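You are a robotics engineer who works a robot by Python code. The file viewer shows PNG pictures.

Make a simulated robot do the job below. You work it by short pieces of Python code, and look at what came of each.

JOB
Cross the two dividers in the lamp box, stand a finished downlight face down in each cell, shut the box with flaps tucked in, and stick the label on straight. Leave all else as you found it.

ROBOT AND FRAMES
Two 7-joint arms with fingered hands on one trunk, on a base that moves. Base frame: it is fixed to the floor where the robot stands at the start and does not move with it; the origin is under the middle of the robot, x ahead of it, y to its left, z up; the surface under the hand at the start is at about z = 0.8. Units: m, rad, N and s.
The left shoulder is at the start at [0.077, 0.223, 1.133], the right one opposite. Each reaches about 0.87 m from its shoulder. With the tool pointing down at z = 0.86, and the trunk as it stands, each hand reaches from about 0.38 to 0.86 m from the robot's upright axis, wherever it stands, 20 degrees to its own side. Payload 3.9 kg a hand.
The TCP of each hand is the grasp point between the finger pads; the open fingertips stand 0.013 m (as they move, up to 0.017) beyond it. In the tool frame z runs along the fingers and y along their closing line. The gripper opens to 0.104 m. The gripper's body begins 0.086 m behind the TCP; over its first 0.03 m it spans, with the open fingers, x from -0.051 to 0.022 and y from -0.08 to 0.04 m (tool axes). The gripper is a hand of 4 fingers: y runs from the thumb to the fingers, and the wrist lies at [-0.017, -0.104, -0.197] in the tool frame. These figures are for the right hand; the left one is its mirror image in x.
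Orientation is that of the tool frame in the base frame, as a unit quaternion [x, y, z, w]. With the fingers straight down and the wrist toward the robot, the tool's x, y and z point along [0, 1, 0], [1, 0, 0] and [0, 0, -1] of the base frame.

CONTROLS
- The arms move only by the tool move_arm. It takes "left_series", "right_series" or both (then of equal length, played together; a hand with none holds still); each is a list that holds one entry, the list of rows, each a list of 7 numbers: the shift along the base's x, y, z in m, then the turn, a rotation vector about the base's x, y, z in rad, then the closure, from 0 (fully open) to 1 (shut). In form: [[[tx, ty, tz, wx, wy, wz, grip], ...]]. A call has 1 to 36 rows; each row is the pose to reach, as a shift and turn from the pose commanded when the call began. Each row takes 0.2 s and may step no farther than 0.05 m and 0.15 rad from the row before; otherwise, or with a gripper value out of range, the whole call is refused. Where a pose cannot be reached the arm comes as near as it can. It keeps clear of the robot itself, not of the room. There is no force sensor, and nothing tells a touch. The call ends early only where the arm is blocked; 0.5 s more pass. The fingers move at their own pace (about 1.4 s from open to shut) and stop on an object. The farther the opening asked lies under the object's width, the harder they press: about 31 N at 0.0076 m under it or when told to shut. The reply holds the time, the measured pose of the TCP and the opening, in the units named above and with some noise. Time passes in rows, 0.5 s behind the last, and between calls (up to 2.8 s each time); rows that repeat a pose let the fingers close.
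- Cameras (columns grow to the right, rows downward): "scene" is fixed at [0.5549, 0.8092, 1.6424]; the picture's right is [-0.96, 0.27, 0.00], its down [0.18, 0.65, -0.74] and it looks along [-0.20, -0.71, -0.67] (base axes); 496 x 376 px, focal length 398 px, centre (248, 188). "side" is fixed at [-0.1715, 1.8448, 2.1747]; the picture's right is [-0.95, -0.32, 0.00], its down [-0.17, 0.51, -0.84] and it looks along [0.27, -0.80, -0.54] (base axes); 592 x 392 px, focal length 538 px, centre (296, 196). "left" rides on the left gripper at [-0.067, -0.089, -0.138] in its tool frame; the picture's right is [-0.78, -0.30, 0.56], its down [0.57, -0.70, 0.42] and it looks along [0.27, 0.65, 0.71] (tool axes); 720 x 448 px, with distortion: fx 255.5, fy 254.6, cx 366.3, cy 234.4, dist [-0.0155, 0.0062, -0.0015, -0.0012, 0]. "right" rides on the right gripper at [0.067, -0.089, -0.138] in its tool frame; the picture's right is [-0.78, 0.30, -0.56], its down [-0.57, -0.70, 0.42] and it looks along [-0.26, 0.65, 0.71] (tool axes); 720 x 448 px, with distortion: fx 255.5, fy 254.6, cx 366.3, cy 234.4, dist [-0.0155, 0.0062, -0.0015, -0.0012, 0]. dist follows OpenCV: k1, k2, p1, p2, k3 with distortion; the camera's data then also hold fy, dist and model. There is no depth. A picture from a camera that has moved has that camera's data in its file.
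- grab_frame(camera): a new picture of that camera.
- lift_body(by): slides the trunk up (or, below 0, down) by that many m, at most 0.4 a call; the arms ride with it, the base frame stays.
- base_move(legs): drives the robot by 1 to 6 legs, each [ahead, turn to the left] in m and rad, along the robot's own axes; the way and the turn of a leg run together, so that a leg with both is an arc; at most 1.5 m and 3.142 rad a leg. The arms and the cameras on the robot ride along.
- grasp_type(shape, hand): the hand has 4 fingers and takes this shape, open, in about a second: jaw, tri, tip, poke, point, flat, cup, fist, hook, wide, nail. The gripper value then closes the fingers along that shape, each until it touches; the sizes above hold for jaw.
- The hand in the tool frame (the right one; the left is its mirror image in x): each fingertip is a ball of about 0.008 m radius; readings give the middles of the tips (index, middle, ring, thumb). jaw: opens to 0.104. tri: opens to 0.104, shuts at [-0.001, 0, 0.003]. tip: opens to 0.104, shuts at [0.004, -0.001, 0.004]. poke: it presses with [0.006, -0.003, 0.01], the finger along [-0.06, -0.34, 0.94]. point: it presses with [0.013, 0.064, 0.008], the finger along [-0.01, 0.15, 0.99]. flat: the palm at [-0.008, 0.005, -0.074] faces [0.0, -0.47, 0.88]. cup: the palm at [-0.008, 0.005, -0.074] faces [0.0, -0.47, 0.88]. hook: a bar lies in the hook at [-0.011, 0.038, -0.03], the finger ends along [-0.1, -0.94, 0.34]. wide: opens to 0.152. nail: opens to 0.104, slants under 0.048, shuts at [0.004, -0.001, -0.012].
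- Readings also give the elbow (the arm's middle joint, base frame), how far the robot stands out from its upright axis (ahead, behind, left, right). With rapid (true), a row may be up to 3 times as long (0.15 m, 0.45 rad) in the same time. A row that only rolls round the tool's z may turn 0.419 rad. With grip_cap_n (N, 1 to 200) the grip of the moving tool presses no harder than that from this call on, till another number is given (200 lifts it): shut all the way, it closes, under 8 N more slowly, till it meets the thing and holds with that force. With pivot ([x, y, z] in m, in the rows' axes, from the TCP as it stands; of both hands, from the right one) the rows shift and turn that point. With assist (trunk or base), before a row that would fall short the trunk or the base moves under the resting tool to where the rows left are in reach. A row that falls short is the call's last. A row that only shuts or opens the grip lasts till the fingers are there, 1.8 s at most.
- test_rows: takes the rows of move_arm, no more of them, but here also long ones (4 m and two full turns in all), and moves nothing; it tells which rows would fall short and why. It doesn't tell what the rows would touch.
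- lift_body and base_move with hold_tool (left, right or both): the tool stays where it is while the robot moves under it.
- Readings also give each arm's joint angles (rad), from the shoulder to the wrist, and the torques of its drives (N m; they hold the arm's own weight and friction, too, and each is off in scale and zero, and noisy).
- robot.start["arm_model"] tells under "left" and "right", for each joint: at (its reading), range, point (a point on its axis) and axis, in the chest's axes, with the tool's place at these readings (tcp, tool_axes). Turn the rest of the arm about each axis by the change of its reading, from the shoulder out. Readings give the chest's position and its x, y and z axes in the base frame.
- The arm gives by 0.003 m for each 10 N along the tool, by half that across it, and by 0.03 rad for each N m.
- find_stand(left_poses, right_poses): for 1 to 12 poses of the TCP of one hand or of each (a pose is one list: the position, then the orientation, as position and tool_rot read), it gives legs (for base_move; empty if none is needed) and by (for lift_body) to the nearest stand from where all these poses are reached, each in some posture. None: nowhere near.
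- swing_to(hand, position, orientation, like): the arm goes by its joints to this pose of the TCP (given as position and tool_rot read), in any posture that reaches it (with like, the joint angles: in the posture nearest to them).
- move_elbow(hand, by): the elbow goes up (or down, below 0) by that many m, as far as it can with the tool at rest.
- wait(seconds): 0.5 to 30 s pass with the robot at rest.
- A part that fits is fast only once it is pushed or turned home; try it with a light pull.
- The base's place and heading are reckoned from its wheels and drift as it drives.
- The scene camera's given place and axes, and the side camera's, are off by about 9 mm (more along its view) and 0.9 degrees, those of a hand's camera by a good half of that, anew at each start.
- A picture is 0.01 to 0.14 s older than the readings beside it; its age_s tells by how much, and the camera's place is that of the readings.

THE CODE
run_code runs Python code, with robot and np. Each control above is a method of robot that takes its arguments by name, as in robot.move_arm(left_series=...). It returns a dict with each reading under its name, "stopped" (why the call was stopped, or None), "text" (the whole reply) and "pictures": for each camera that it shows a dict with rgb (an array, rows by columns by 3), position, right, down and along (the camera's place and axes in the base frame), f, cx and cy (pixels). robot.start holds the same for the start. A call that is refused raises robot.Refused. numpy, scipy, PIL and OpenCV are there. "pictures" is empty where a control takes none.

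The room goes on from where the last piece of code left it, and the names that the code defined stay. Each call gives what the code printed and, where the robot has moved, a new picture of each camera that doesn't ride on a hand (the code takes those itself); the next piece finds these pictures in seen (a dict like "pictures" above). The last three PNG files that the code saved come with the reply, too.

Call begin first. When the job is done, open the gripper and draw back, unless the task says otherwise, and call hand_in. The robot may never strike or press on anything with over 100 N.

Request:
begin()

```text
The code runs in /workdir/runs/start0.
time_s: 0.0
left_position: [0.4781, 0.0854, 0.9546]
left_tool_rot: [0.706, 0.708, 0.0, 0.001]
left_width: 0.1037
left_shape: jaw
left_fingertips: [[-0.012, 0.0591, 0.0037], [0.0106, 0.0596, 0.0049], [0.0346, 0.0605, 0.0], [0.0, -0.06, 0.0006]]
left_joint angles: [0.333, -0.112, -0.463, 2.239, -0.309, -1.991, 0.375]
left_joint torques: [10.28, -2.96, 0.49, 5.37, -0.58, 0.56, 0.12]
left_elbow: [0.1858, 0.1702, 0.8676]
right_position: [0.4766, -0.3513, 0.9745]
right_tool_rot: [0.707, 0.707, 0.0, 0.001]
right_width: 0.1034
right_shape: jaw
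right_fingertips: [[0.0128, 0.0584, 0.003], [-0.0105, 0.0601, 0.0042], [-0.034, 0.0591, 0.0005], [0.0006, -0.0597, 0.0002]]
right_joint angles: [0.047, 0.855, 0.244, 2.379, 0.834, -1.691, 0.464]
right_joint torques: [8.23, 7.03, 4.85, 3.67, -0.69, 0.5, 0.03]
right_elbow: [0.1109, -0.447, 0.9498]
trunk travel left (down, up): [-0.584, 0.356]
robot x, y, heading: [0.0013, 0.0008, -0.004]
stands out: [0.556, 0.235, 0.289, 0.525]
chest position: [0.001, 0.0, 1.1317]
chest axes: [[1.0, 0.0, -0.0001], [0.0, 1.0, 0.0001], [0.0001, -0.0001, 1.0]]
at 0 s; pictures: scene, side
```

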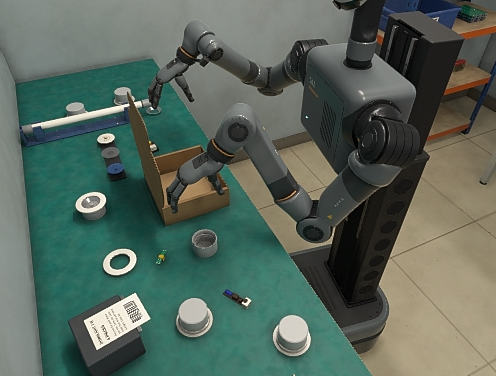

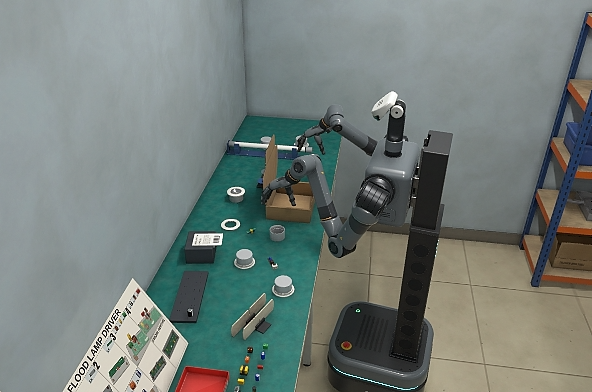

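```python
import numpy as np, cv2, json
from PIL import Image
print(robot.start.keys())
print(robot.start['arm_model'])
def save(name, rgb, s=1, crop=None):
    im=Image.fromarray(np.asarray(rgb).astype(np.uint8))
    if crop: im=im.crop(crop)
    if s!=1: im=im.resize((int(im.width*s),int(im.height*s)),Image.LANCZOS)
    im.save(name)
P={}
for c in ['scene','side','left','right']:
    r=robot.grab_frame(camera=c); P[c]=r['pictures'][c]
    print(c,{k:v for k,v in P[c].items() if k!='rgb'})
save('scene.png',P['scene']['rgb'],3)
save('l.png',P['left']['rgb'],2)
save('r.png',P['right']['rgb'],2)
```

```text
dict_keys(['stopped', 'text', 'time_s', 'left_position', 'left_tool_rot', 'left_width', 'left_shape', 'left_fingertips', 'left_joint angles', 'left_joint torques', 'left_elbow', 'right_position', 'right_tool_rot', 'right_width', 'right_shape', 'right_fingertips', 'right_joint angles', 'right_joint torques', 'right_elbow', 'trunk travel left (down, up)', 'robot x, y, heading', 'stands out', 'chest position', 'chest axes', 'pictures', 'arm_model'])
{'left': {'at': [0.33249, -0.11135, -0.46199, 2.23943, -0.30927, -1.99125, 0.37542], 'range': [[-1.15192, 2.96706], [-0.40143, 2.56563], [-2.56563, 2.56563], [0.03491, 2.51327], [-2.86234, 2.86234], [-2.00713, 2.00713], [-3.00197, 3.00197]], 'point': [[0.0699, 0.1537, 0.0001], [0.0766, 0.2229, 0.0011], [0.1025, 0.2119, -0.0809], [0.1866, 0.1707, -0.2628], [0.2553, 0.1215, -0.1878], [0.3736, 0.1011, 0.0198], [0.4067, 0.1012, -0.0241]], 'axis': [[0.0, -0.9554, -0.2954], [0.9452, -0.0964, 0.312], [-0.2993, 0.1261, 0.9458], [-0.5382, -0.8408, -0.0582], [-0.4327, 0.3349, -0.837], [-0.2926, -0.9303, -0.221], [-0.6019, -0.0004, 0.7986]], 'slides': [False, False, False, False, False, False, False], 'tcp': [0.4781, 0.0844, -0.1767], 'tool_axes':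 [[-0.0003, 1.0, 0.0003], [1.0, 0.0003, 0.0001], [0.0001, 0.0003, -1.0]]}, 'right': {'at': [0.04747, 0.85504, 0.24417, 2.37906, 0.83444, -1.6914, 0.46496], 'range': [[-1.15192, 2.96706], [-0.40143, 2.56563], [-2.56563, 2.56563], [0.03491, 2.51327], [-2.86234, 2.86234], [-2.00713, 2.00713], [-3.00197, 3.00197]], 'point': [[0.0699, -0.1534, 0.0001], [0.0708, -0.2229, 0.0001], [0.0743, -0.2884, -0.0567], [0.1112, -0.4454, -0.1826], [0.2022, -0.4155, -0.1224], [0.3716, -0.3673, 0.0402], [0.4047, -0.3673, -0.0037]], 'axis': [[0.0, -0.9553, 0.2956], [-0.9989, -0.014, -0.0454], [0.0404, -0.7544, -0.6551], [-0.2659, -0.6401, 0.7208], [0.6361, 0.4453, 0.6301], [0.3582, -0.8937, 0.2701], [0.6019, -0.0001, -0.7985]], 'slides': [False, False, False, False, False, False, False], 'tcp': [0.4761, -0.3505, -0.1563], 'tool_axes': [[-0.0002, 1.0, -0.0002], [1.0, 0.0002, 0.0002], [0.0002, -0.0002, -1.0]]}}
scene {'position': array([0.5549, 0.8092, 1.6424]), 'right': array([-0.9634,  0.2682,  0.    ]), 'down': array([ 0.1809,  0.6495, -0.7385]), 'along': array([-0.1981, -0.7115, -0.6742]), 'f': 398.4, 'cx': 248.0, 'cy': 188.0, 'age_s': 0.086}
side {'position': array([-0.1715,  1.8448,  2.1747]), 'right': array([-0.9473, -0.3204,  0.    ]), 'down': array([-0.1717,  0.5076, -0.8443]), 'along': array([ 0.2705, -0.7998, -0.5358]), 'f': 538.5, 'cx': 296.0, 'cy': 196.0, 'age_s': 0.095}
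left {'position': array([0.3895, 0.0167, 1.0925]), 'right': array([-0.2956, -0.7762, -0.557 ]), 'down': array([-0.7016,  0.572 , -0.4249]), 'along': array([ 0.6484,  0.2652, -0.7137]), 'f': 255.5, 'cx': 366.3, 'cy': 234.4, 'fy': 254.6, 'dist': array([-0.0155,  0.0062, -0.0015, -0.0012,  0.    ]), 'model': 'radial', 'age_s': 0.027}
right {'position': array([ 0.3856, -0.2842,  1.1111]), 'right': array([ 0.2961, -0.7753,  0.558 ]), 'down': array([-0.701 , -0.5731, -0.4243]), 'along': array([ 0.6487, -0.2655, -0.7132]), 'f': 255.5, 'cx': 366.3, 'cy': 234.4, 'fy': 254.6, 'dist': array([-0.0155,  0.0062, -0.0015, -0.0012,  0.    ]), 'model': 'radial', 'age_s': 0.043}
at 0 s; pictures: scene.png, l.png, r.png
```

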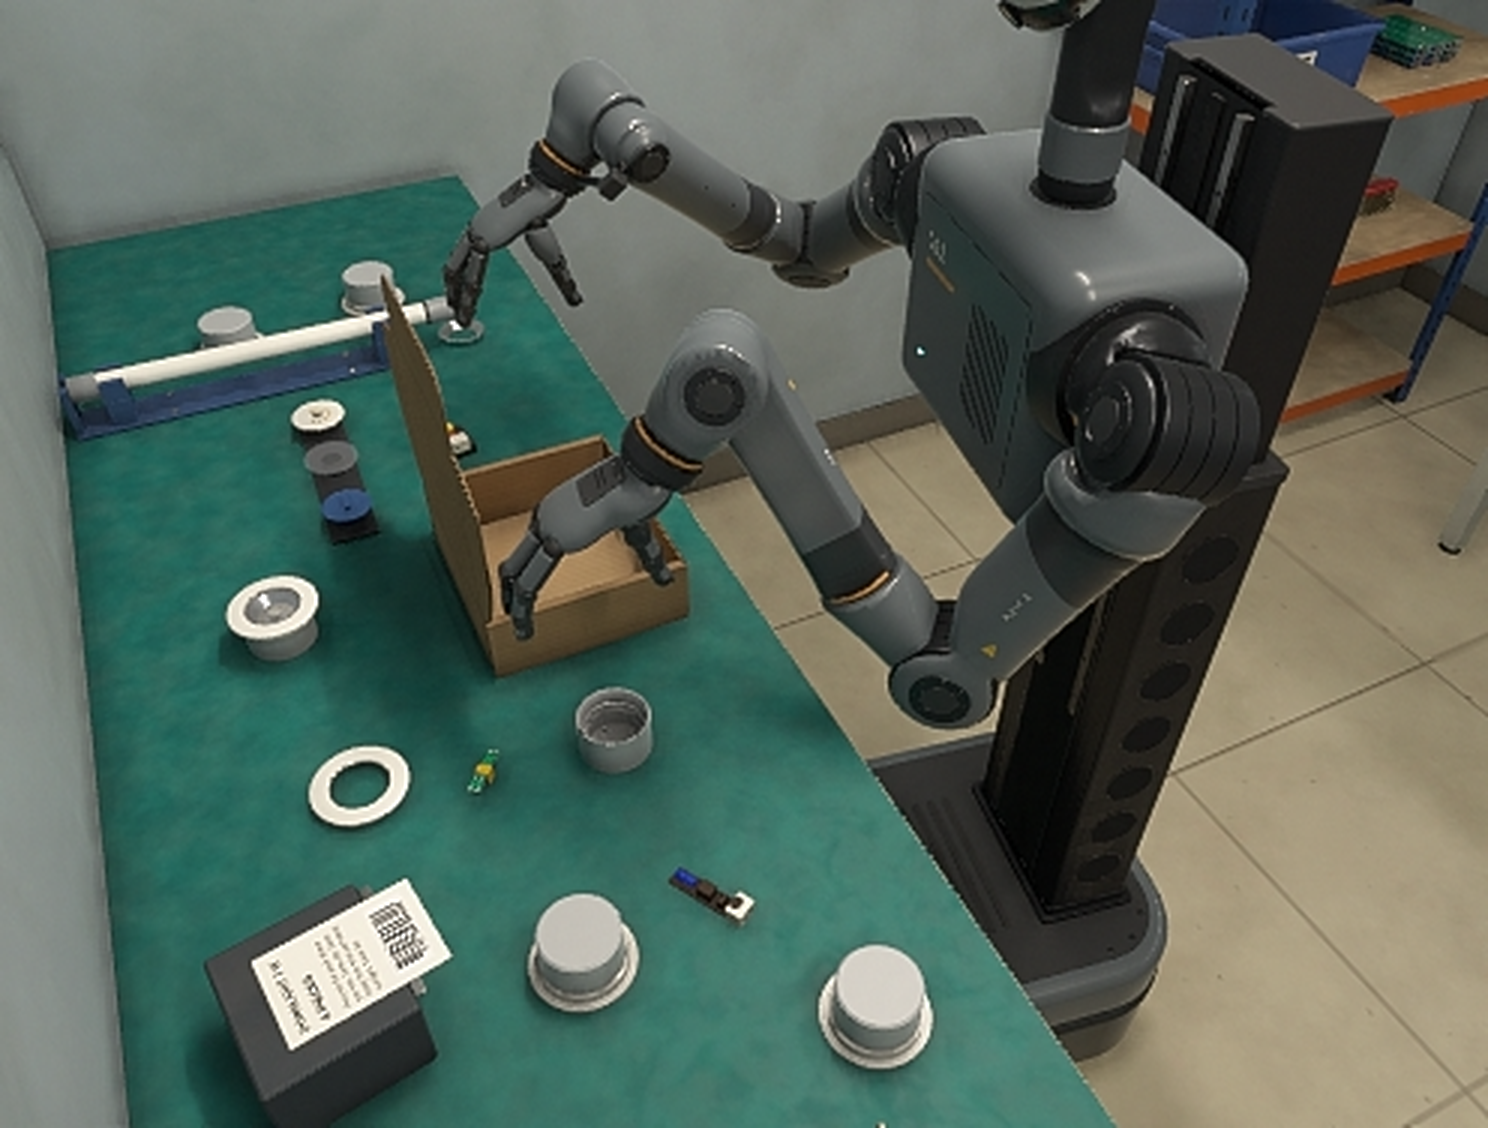

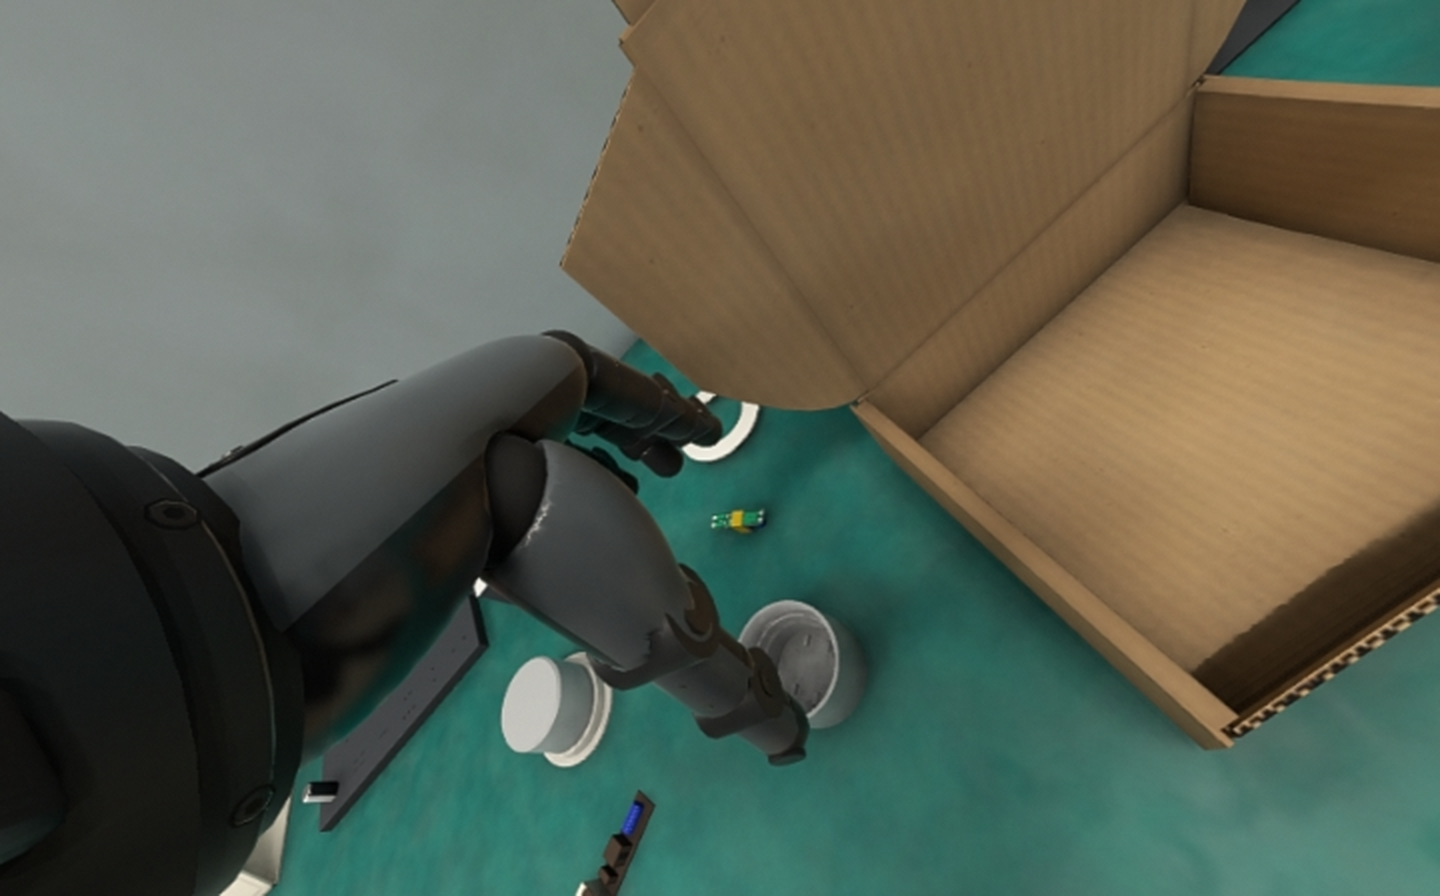

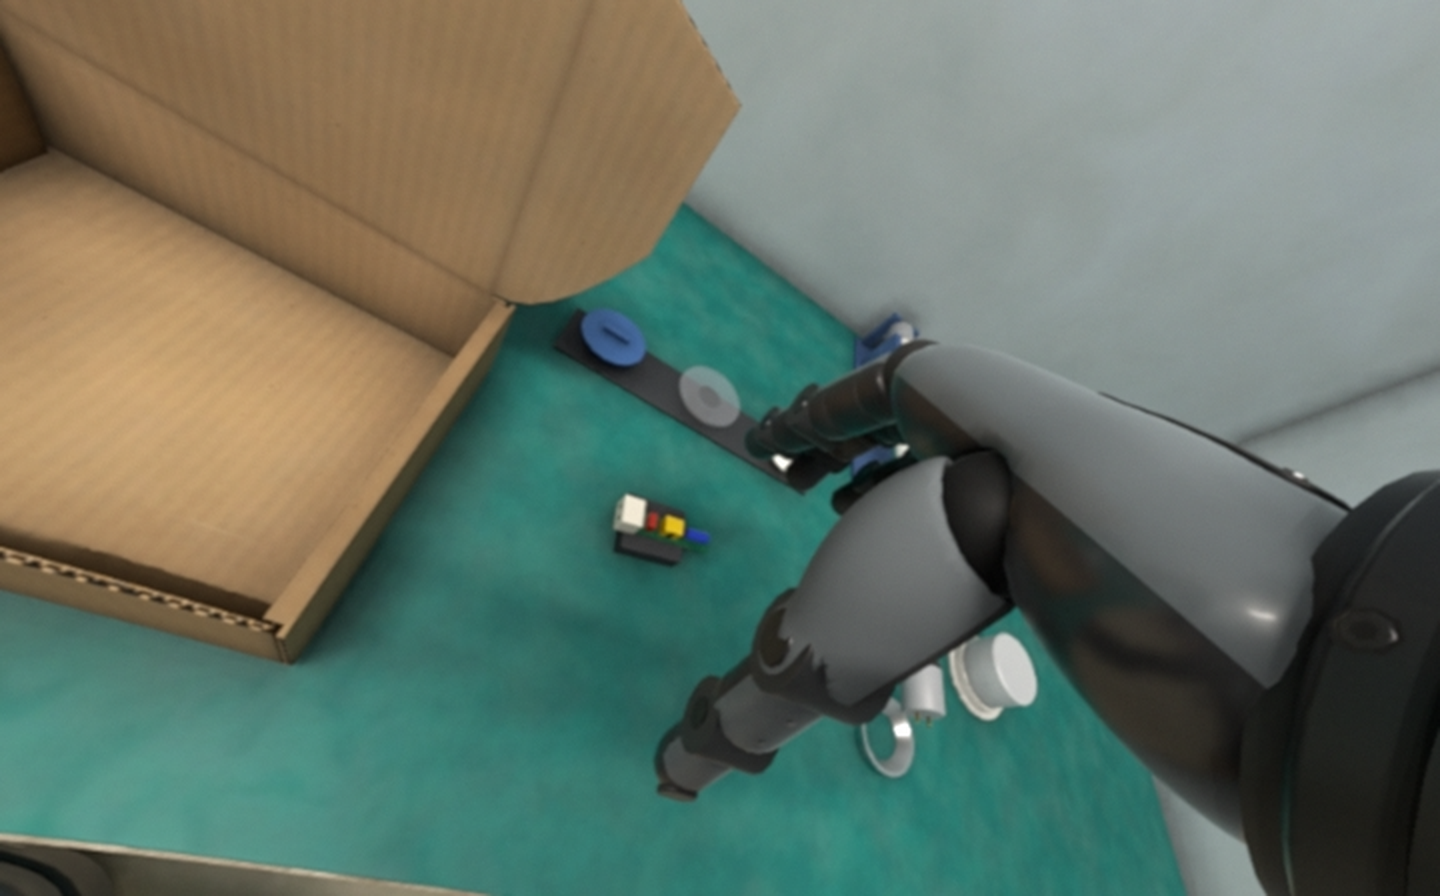

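```python
save('side.png',P['side']['rgb'],5,(130,200,370,392))
save('side2.png',P['side']['rgb'],6,(190,110,350,260))
def ray(p,u,v):
    u=np.asarray(u,float);v=np.asarray(v,float)
    if 'dist' in p:
        K=np.array([[p['f'],0,p['cx']],[0,p['fy'],p['cy']],[0,0,1]])
        q=cv2.undistortPoints(np.array([[[u,v]]],float),K,np.array(p['dist']))[0,0]
        x,y=q
    else:
        x=(u-p['cx'])/p['f']; y=(v-p['cy'])/p['f']
    d=np.array(p['along'])+x*np.array(p['right'])+y*np.array(p['down'])
    return np.array(p['position']),d/np.linalg.norm(d)
def onz(p,u,v,z):
    o,d=ray(p,u,v); return o+d*(z-o[2])/d[2]
def proj(p,X):
    X=np.atleast_2d(X)-np.array(p['position'])
    c=np.stack([X@p['right'],X@p['down'],X@p['along']],1)
    x=c[:,0]/c[:,2]; y=c[:,1]/c[:,2]
    if 'dist' in p:
        k1,k2,p1,p2,k3=p['dist']; r2=x*x+y*y; f=1+k1*r2+k2*r2*r2+k3*r2**3
        xd=x*f+2*p1*x*y+p2*(r2+2*x*x); yd=y*f+p1*(r2+2*y*y)+2*p2*x*y
        return np.stack([xd*p['f']+p['cx'],yd*p['fy']+p['cy']],1)
    return np.stack([x*p['f']+p['cx'],y*p['f']+p['cy']],1)
def tri(obs):
    A=np.zeros((3,3));b=np.zeros(3);R=[]
    for p,u,v in obs:
        o,d=ray(p,u,v);M=np.eye(3)-np.outer(d,d);A+=M;b+=M@o;R.append((o,M))
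    X=np.linalg.solve(A,b)
    return X,[float(np.linalg.norm(M@(X-o))) for o,M in R]
np.set_printoptions(precision=4,suppress=True,linewidth=150)
S=P['scene'];D=P['side']
for n,(u,v) in dict(boxBL=(497/3,676/3),boxFL=(689/3,614/3),L1=(583/3,965/3),L2=(876/3,1015/3),ring=(360/3,786/3),L5=(275/3,630/3),L3=(372/3,300/3),L4=(228/3,340/3),can=(615/3,745/3)).items():
    print(n,onz(S,u,v,0.8))
print(onz(D,252,325,0.8),onz(D,244,262,0.8),onz(D,284,290,0.8))
print(tri([(P['left'],1229/2,740/2),(S,686/3,565/3)]))
print(tri([(P['left'],855/2,404/2),(S,487/3,626/3)]))
print(tri([(P['left'],1202/2,78/2),(P['right'],510/2,304/2)]))
print(tri([(P['left'],1188/2,204/2),(P['right'],453/2,358/2)]))
print(tri([(S,602/3,436/3),(P['right'],283/2,635/2)]))
```

```text
boxBL [0.5752 0.0091 0.8   ]
boxFL [ 0.3802 -0.0231  0.8   ]
L1 [0.5479 0.3252 0.8   ]
L2 [0.346 0.423 0.8  ]
ring [0.7055 0.1063 0.8   ]
L5 [ 0.7787 -0.1108  0.8   ]
L3 [ 0.6568 -0.7376  0.8   ]
L4 [ 0.8441 -0.6829  0.8   ]
can [0.4834 0.1211 0.8   ]
[0.3999 0.6303 0.8   ] [0.5616 0.3252 0.8   ] [0.355  0.4281 0.8   ]
(array([ 0.385 , -0.0103,  0.8788]), [0.0012011644109940682, 0.0012011644109939691])
(array([0.574 , 0.0178, 0.8745]), [0.0011407795442393088, 0.0011407795442394694])
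(array([ 0.6138, -0.206 ,  0.8662]), [0.003685314744329037, 0.0036853147443290466])
(array([ 0.598 , -0.1909,  0.8097]), [0.003821822379345213, 0.003821822379345021])
(array([ 0.4173, -0.2436,  0.8708]), [0.004151857092125851, 0.004151857092125737])
at 0 s; pictures: side.png, side2.png
```

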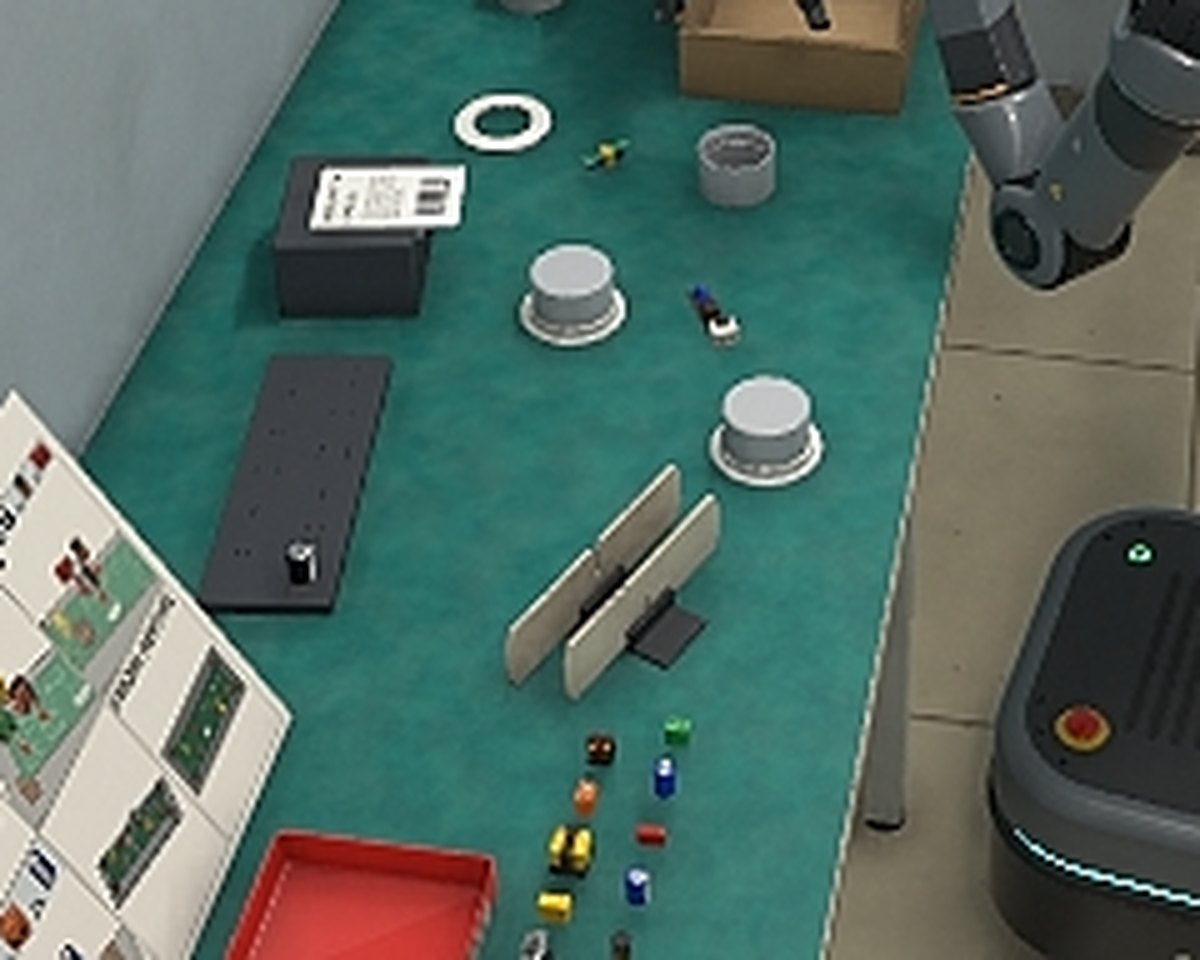

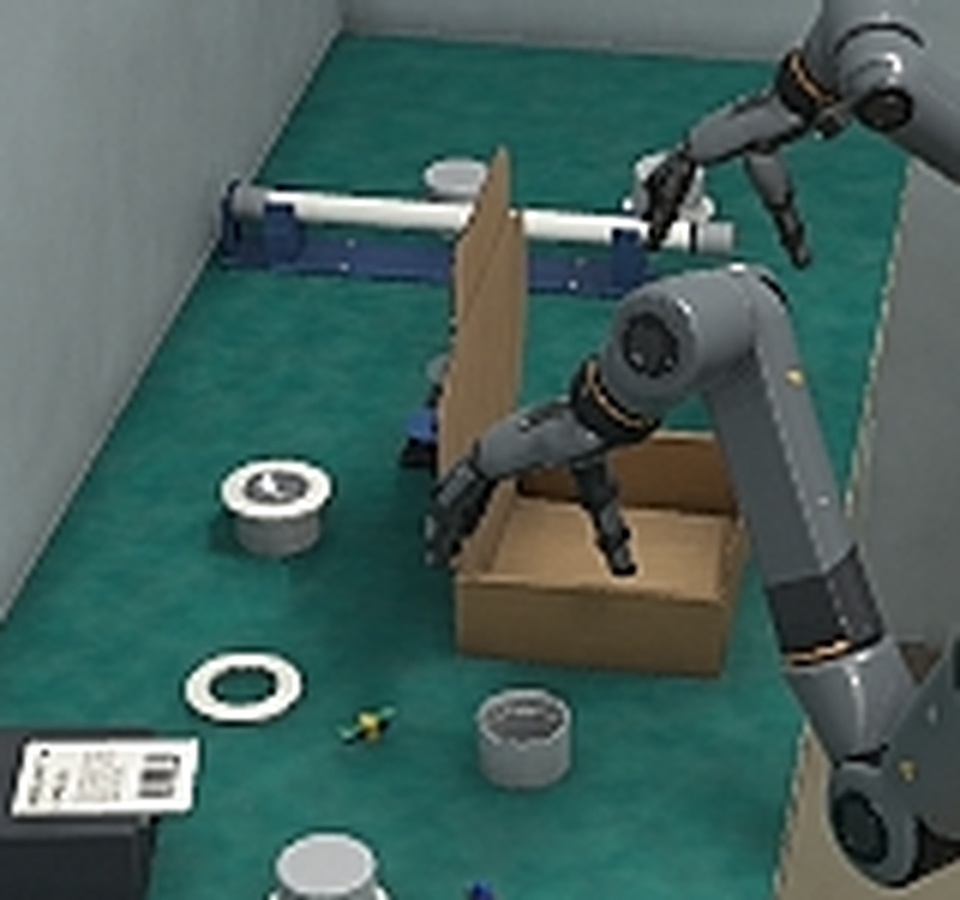

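```python
from scipy.spatial.transform import Rotation as Rot, Slerp
from scipy.optimize import least_squares
import pickle, time
AM=robot.start['arm_model']
def fk_all(hand,q):
    m=AM[hand]; R=np.eye(3); t=np.zeros(3); pts=[]; axs=[]
    for i in range(7):
        a=np.array(m['axis'][i]); a=a/np.linalg.norm(a); p=np.array(m['point'][i])
        pts.append(R@p+t); axs.append(R@a)
        Ri=Rot.from_rotvec(a*(q[i]-m['at'][i])).as_matrix(); ti=p-Ri@p
        t=R@ti+t; R=R@Ri
    return R@np.array(m['tcp'])+t, R@np.array(m['tool_axes']).T, np.array(pts), np.array(axs)
ST={}; CMD={}; GR={'left':0.,'right':0.}
def upd(r):
    for k,v in r.items():
        if k not in('pictures','text'): ST[k]=v
    ST['text']=r.get('text')
    return r
def meas(h): return np.array(ST[h+'_position']),Rot.from_quat(ST[h+'_tool_rot']).as_matrix()
def sync(h=None):
    for k in ([h] if h else ['left','right']): CMD[k]=meas(k)
upd(robot.start); sync()
RD=np.array([[0,1,0],[1,0,0],[0,0,-1.]])
def Rz(a): return Rot.from_euler('z',a,degrees=True).as_matrix()
def Ry(a): return Rot.from_euler('y',a,degrees=True).as_matrix()
def Rx(a): return Rot.from_euler('x',a,degrees=True).as_matrix()
CMD['left']=(np.array([0.478,0.0845,0.955]),RD); CMD['right']=(np.array([0.476,-0.3505,0.975]),RD)
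def status(hs=('left','right')):
    for h in hs:
        p,R=meas(h); pc,Rc=CMD[h]
        print(h,'p',p,'err',(p-pc)*1000,'rerr',np.degrees(Rot.from_matrix(R@Rc.T).as_rotvec()).round(1),'w',ST[h+'_width'],'q',np.round(ST[h+'_joint angles'],2),'el',np.round(ST[h+'_elbow'],2))
    print('t',ST['time_s'],'base',ST['robot x, y, heading'],'chest z',ST['chest position'][2],'stopped',ST['stopped'])
r=upd(robot.lift_body(by=0.15)); print(r['text'])
r=robot.grab_frame(camera='left'); print(r.keys(), r['text'])
save('l.png',r['pictures']['left']['rgb'],2)
r=robot.grab_frame(camera='right'); save('r.png',r['pictures']['right']['rgb'],2)
```

```text
time_s: 2.4
left_position: [0.4779, 0.0838, 1.1037]
left_tool_rot: [0.706, 0.708, 0.001, 0.0]
left_width: 0.1037
left_shape: jaw
left_fingertips: [[-0.012, 0.0591, 0.0037], [0.0106, 0.0596, 0.0049], [0.0346, 0.0605, 0.0], [0.0, -0.06, 0.0006]]
left_joint angles: [0.333, -0.113, -0.463, 2.239, -0.311, -1.993, 0.375]
left_joint torques: [10.85, -3.62, 0.87, 5.41, -0.58, 0.46, 0.08]
left_elbow: [0.1849, 0.1681, 1.0203]
right_position: [0.476, -0.3513, 1.1223]
right_tool_rot: [0.707, 0.707, -0.001, 0.0]
right_width: 0.1034
right_shape: jaw
right_fingertips: [[0.0128, 0.0584, 0.003], [-0.0105, 0.0601, 0.0042], [-0.0346, 0.0604, 0.0008], [0.0006, -0.0597, 0.0002]]
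right_joint angles: [0.049, 0.857, 0.246, 2.377, 0.836, -1.691, 0.464]
right_joint torques: [8.72, 7.57, 5.17, 3.84, -0.62, 0.43, 0.06]
right_elbow: [0.1124, -0.4463, 1.0962]
trunk travel left (down, up): [-0.734, 0.206]
robot x, y, heading: [0.0013, 0.0008, -0.004]
stands out: [0.556, 0.235, 0.289, 0.526]
chest position: [0.0008, -0.0003, 1.2794]
chest axes: [[1.0, 0.0, -0.0005], [0.0, 1.0, 0.0002], [0.0005, -0.0002, 1.0]]
dict_keys(['stopped', 'text', 'taken', 'pictures']) taken
at 2 s; pictures: scene, side, l.png, r.png
```

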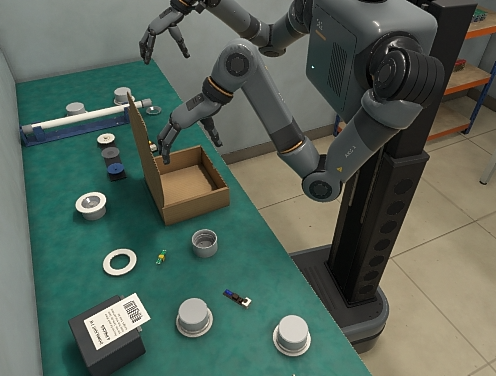

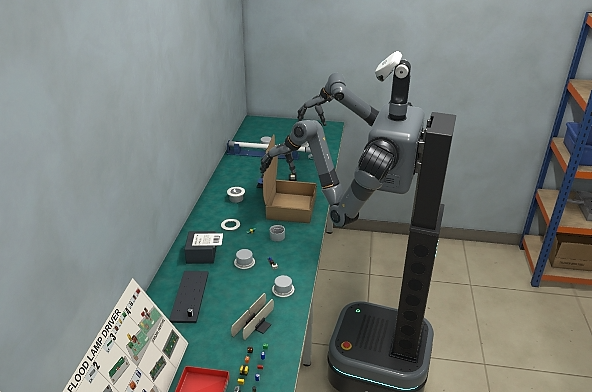

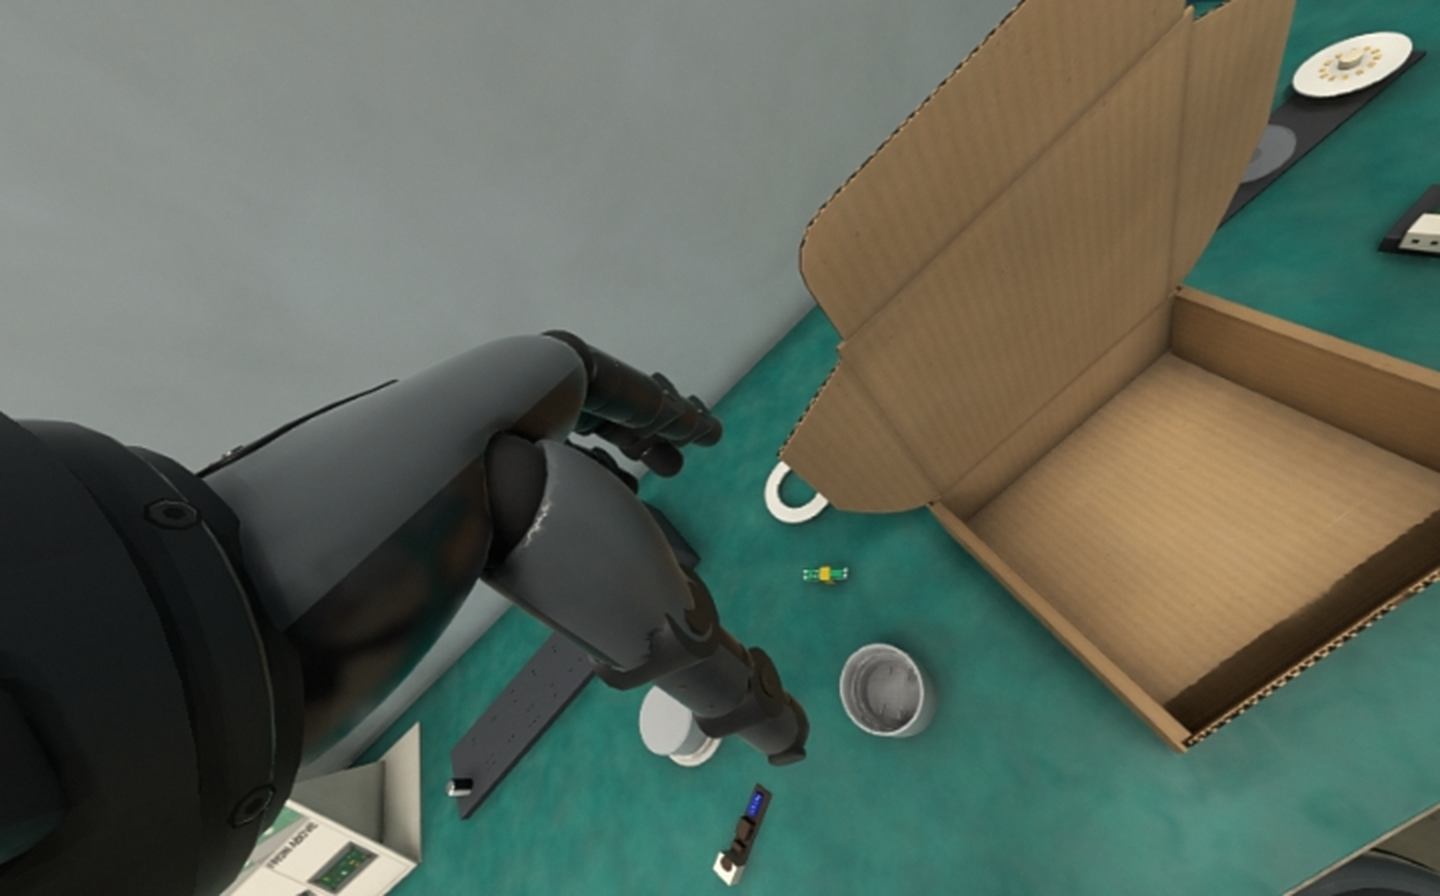

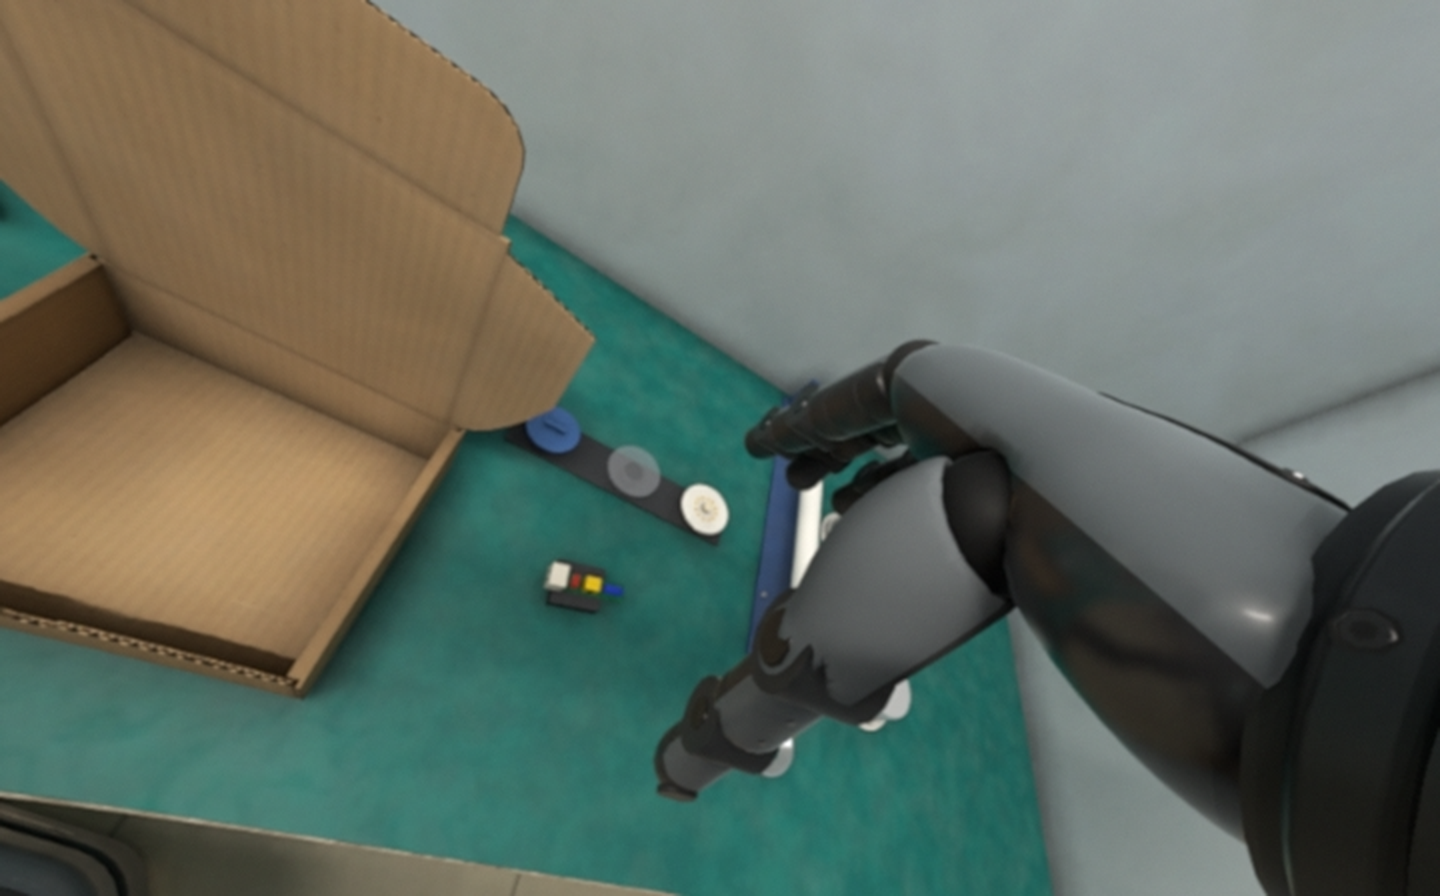

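```python
CMD['left']=(np.array([0.478,0.0842,1.1035]),RD); CMD['right']=(np.array([0.476,-0.351,1.1225]),RD)
def interp(p0,R0,p1,R1,n):
    rv=Rot.from_matrix(R1@R0.T).as_rotvec()
    return [(p0+(p1-p0)*k/n, Rot.from_rotvec(rv*k/n).as_matrix()@R0) for k in range(1,n+1)]
def nsteps(p0,R0,p1,R1,step,rstep):
    return max(1,int(np.ceil(np.linalg.norm(p1-p0)/step-1e-9)),int(np.ceil(Rot.from_matrix(R1@R0.T).magnitude()/rstep-1e-9)))
def torows(h,poses):
    p0,R0=CMD[h]
    return [[*map(float,p-p0),*map(float,Rot.from_matrix(R@R0.T).as_rotvec()),float(g)] for p,R,g in poses]
def play(paths,verbose=True,**kw):
    n=len(next(iter(paths.values())))
    for i in range(0,n,36):
        args={h+'_series':[torows(h,ps[i:i+36])] for h,ps in paths.items()}
        r=upd(robot.move_arm(**args,**kw))
        for h,ps in paths.items():
            last=ps[i:i+36][-1]; CMD[h]=(np.array(last[0]),last[1]); GR[h]=last[2]
        if r['stopped'] or 'short' in r['text']:
            print('!!! STOP',r['stopped']); print('\n'.join(l for l in r['text'].split('\n') if not l.startswith(('left_','right_','chest','stands','trunk t','robot x'))))
            status(list(paths)); 
            for h in paths: sync(h)
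            raise RuntimeError('stopped')
    if verbose: status(list(paths))
    return r
def mkpath(h,wps,step=0.03,rstep=0.1,start=None):
    p0,R0=start if start else CMD[h]; g0=GR[h]; out=[]
    for w in wps:
        p1=p0 if w[0] is None else np.array(w[0],float); R1=R0 if len(w)<2 or w[1] is None else w[1]; g=g0 if len(w)<3 or w[2] is None else w[2]
        out+=[(p,R,g) for p,R in interp(p0,R0,p1,R1,nsteps(p0,R0,p1,R1,step,rstep))]
        p0,R0,g0=p1,R1,g
    return out
def go(h,p=None,R=None,g=None,step=0.03,rstep=0.1,hold=0,verbose=True,**kw):
    ps=mkpath(h,[(p,R,g)],step,rstep); ps+=[ps[-1]]*hold
    return play({h:ps},verbose,**kw)
def gow(h,wps,step=0.03,rstep=0.1,hold=0,verbose=True,**kw):
    ps=mkpath(h,wps,step,rstep); ps+=[ps[-1]]*hold
    return play({h:ps},verbose,**kw)
def go2(L,Rr,step=0.03,rstep=0.1,hold=0,verbose=True,**kw):
    T={}; n=1
    for h,w in (('left',L),('right',Rr)):
        p0,R0=CMD[h]; p1=p0 if w[0] is None else np.array(w[0],float); R1=R0 if len(w)<2 or w[1] is None else w[1]; g=GR[h] if len(w)<3 or w[2] is None else w[2]
        T[h]=(p0,R0,p1,R1,g); n=max(n,nsteps(p0,R0,p1,R1,step,rstep))
    paths={h:[(p,R,t[4]) for p,R in interp(*t[:4],n)] for h,t in T.items()}
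    for h in paths: paths[h]+=[paths[h][-1]]*hold
    return play(paths,verbose,**kw)
def test(h,wps):
    ps=[(np.array(w[0],float),w[1],GR[h]) for w in wps]
    r=robot.test_rows(**{h+'_series':[torows(h,ps)]}); print(r['text']); return r
FR=[]
def snap(c,name=None,s=2):
    p=robot.grab_frame(camera=c)['pictures'][c]; p=dict(p); p['cam']=c; p['id']=len(FR)
    if c in('left','right'): p['tool']=meas(c); p['cmd']=CMD[c]; p['q']=ST[c+'_joint angles']; p['tips']=ST[c+'_fingertips']
    p['base']=ST['robot x, y, heading']
    FR.append(p)
    if name: save(name,p['rgb'],s)
    print('frame',p['id'],c)
    return p
for c in P: P[c]['cam']=c
snap('left');snap('right')
test('left',[([0.42,0.0,1.15],Ry(20)@RD)])
test('left',[([0.40,0.5,1.05],Rz(30)@RD)])
test('left',[([0.40,0.63,0.86],Rz(55)@RD)])
test('left',[([0.40,0.63,0.86],Rz(-35)@RD)])
test('right',[([0.657,-0.74,0.86],Rz(-45)@RD)])
test('right',[([0.844,-0.68,0.86],Rz(-35)@RD)])
```

```text
frame 0 left
frame 1 right
left hand would fall short: row 1 (row 1: the arm would meet the robot's body; short by 0.109 m and 0.332 rad; another posture of the arm reaches the last pose; with assist the robot looks for a place from which the rows are in reach)
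left fingertips at the last pose, as now bent (base frame): [[0.475, -0.012, 1.128], [0.475, 0.011, 1.127], [0.477, 0.035, 1.131], [0.363, 0.0, 1.171]]
every row is in reach
left fingertips at the last pose, as now bent (base frame): [[0.457, 0.519, 1.048], [0.447, 0.54, 1.047], [0.435, 0.56, 1.051], [0.348, 0.47, 1.05]]
every row is in reach
left fingertips at the last pose, as now bent (base frame): [[0.444, 0.672, 0.858], [0.426, 0.686, 0.857], [0.406, 0.699, 0.861], [0.366, 0.581, 0.86]]
every row is in reach
left fingertips at the last pose, as now bent (base frame): [[0.442, 0.586, 0.858], [0.456, 0.605, 0.857], [0.469, 0.624, 0.861], [0.351, 0.665, 0.86]]
right hand would fall short: row 1 (row 1: the arm is stretched; short by 0.073 m and 0.105 rad; no clear posture reaches the last pose from here; it does with the base 0.2 m ahead and 0.0 to the left; with assist the robot looks for a place from which the rows are in reach)
right fingertips at the last pose, as now bent (base frame): [[0.707, -0.773, 0.86], [0.692, -0.79, 0.859], [0.675, -0.807, 0.863], [0.615, -0.697, 0.862]]
right hand would fall short: row 1 (row 1: the arm is stretched; short by 0.183 m and 0.209 rad; no clear posture reaches the last pose from here; it does with the base 0.3 m ahead and 0.0 to the left; with assist the robot looks for a place from which the rows are in reach)
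right fingertips at the last pose, as now bent (base frame): [[0.899, -0.704, 0.86], [0.887, -0.723, 0.859], [0.873, -0.743, 0.863], [0.795, -0.645, 0.862]]
at 2 s; pictures: scene, side
```

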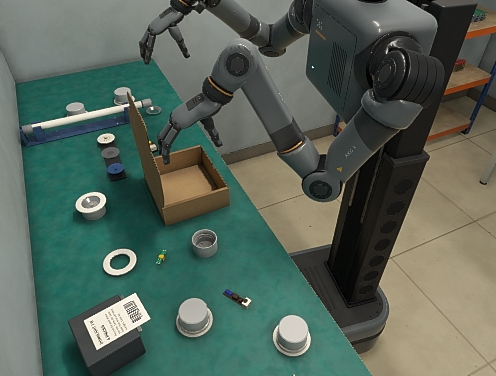

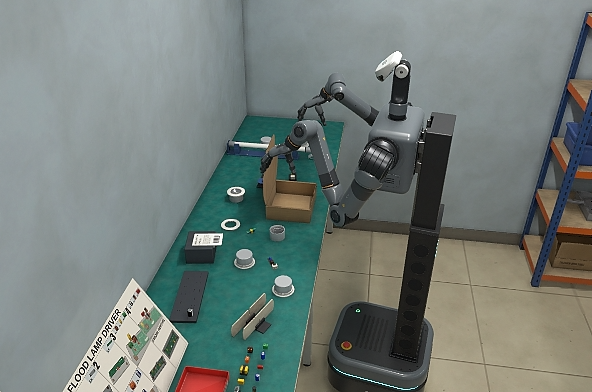

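```python
go('left',[0.47,0.25,1.08],RD,hold=1); snap('left')
go('left',[0.50,0.42,1.03],RD,hold=1); snap('left','a.png')
go('left',[0.36,0.62,1.02],Rz(30)@RD,hold=1); snap('left','b.png')
go('left',[0.36,0.74,1.0],Rz(10)@RD,hold=1); snap('left','c.png')
```

```text
left p [0.4695 0.2494 1.0805] err [-0.5 -0.6  0.5] rerr [-0.1 -0.1  0.2] w 0.1037 q [ 0.14  0.26 -0.06  2.43  0.18 -1.9   0.27] el [0.15 0.29 1.01]
t 4.1 base [0.0013, 0.0008, -0.004] chest z 1.2806 stopped None
frame 2 left
left p [0.5003 0.421  1.0323] err [0.3 1.  2.3] rerr [-0.1 -0.1  0.2] w 0.1037 q [ 0.11  0.38  0.37  2.11  0.48 -1.67 -0.07] el [0.13 0.34 1.02]
t 5.9 base [0.0013, 0.0008, -0.004] chest z 1.2806 stopped None
frame 3 left
left p [0.3615 0.6193 1.0226] err [ 1.5 -0.7  2.6] rerr [ 0.2 -0.3 -0.1] w 0.1037 q [-0.08  0.43  0.83  2.03  0.49 -1.6  -0.05] el [0.06 0.36 1.03]
t 8.2 base [0.0013, 0.0008, -0.004] chest z 1.2806 stopped None
frame 4 left
left p [0.3608 0.739  1.0036] err [ 0.8 -1.   3.6] rerr [ 0.1 -0.1 -0. ] w 0.1037 q [ 0.01  0.79  0.92  1.39  0.88 -1.5  -0.6 ] el [0.09 0.44 1.09]
t 9.9 base [0.0013, 0.0008, -0.004] chest z 1.2806 stopped None
frame 5 left
at 10 s; pictures: scene, side, a.png, b.png, c.png
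```

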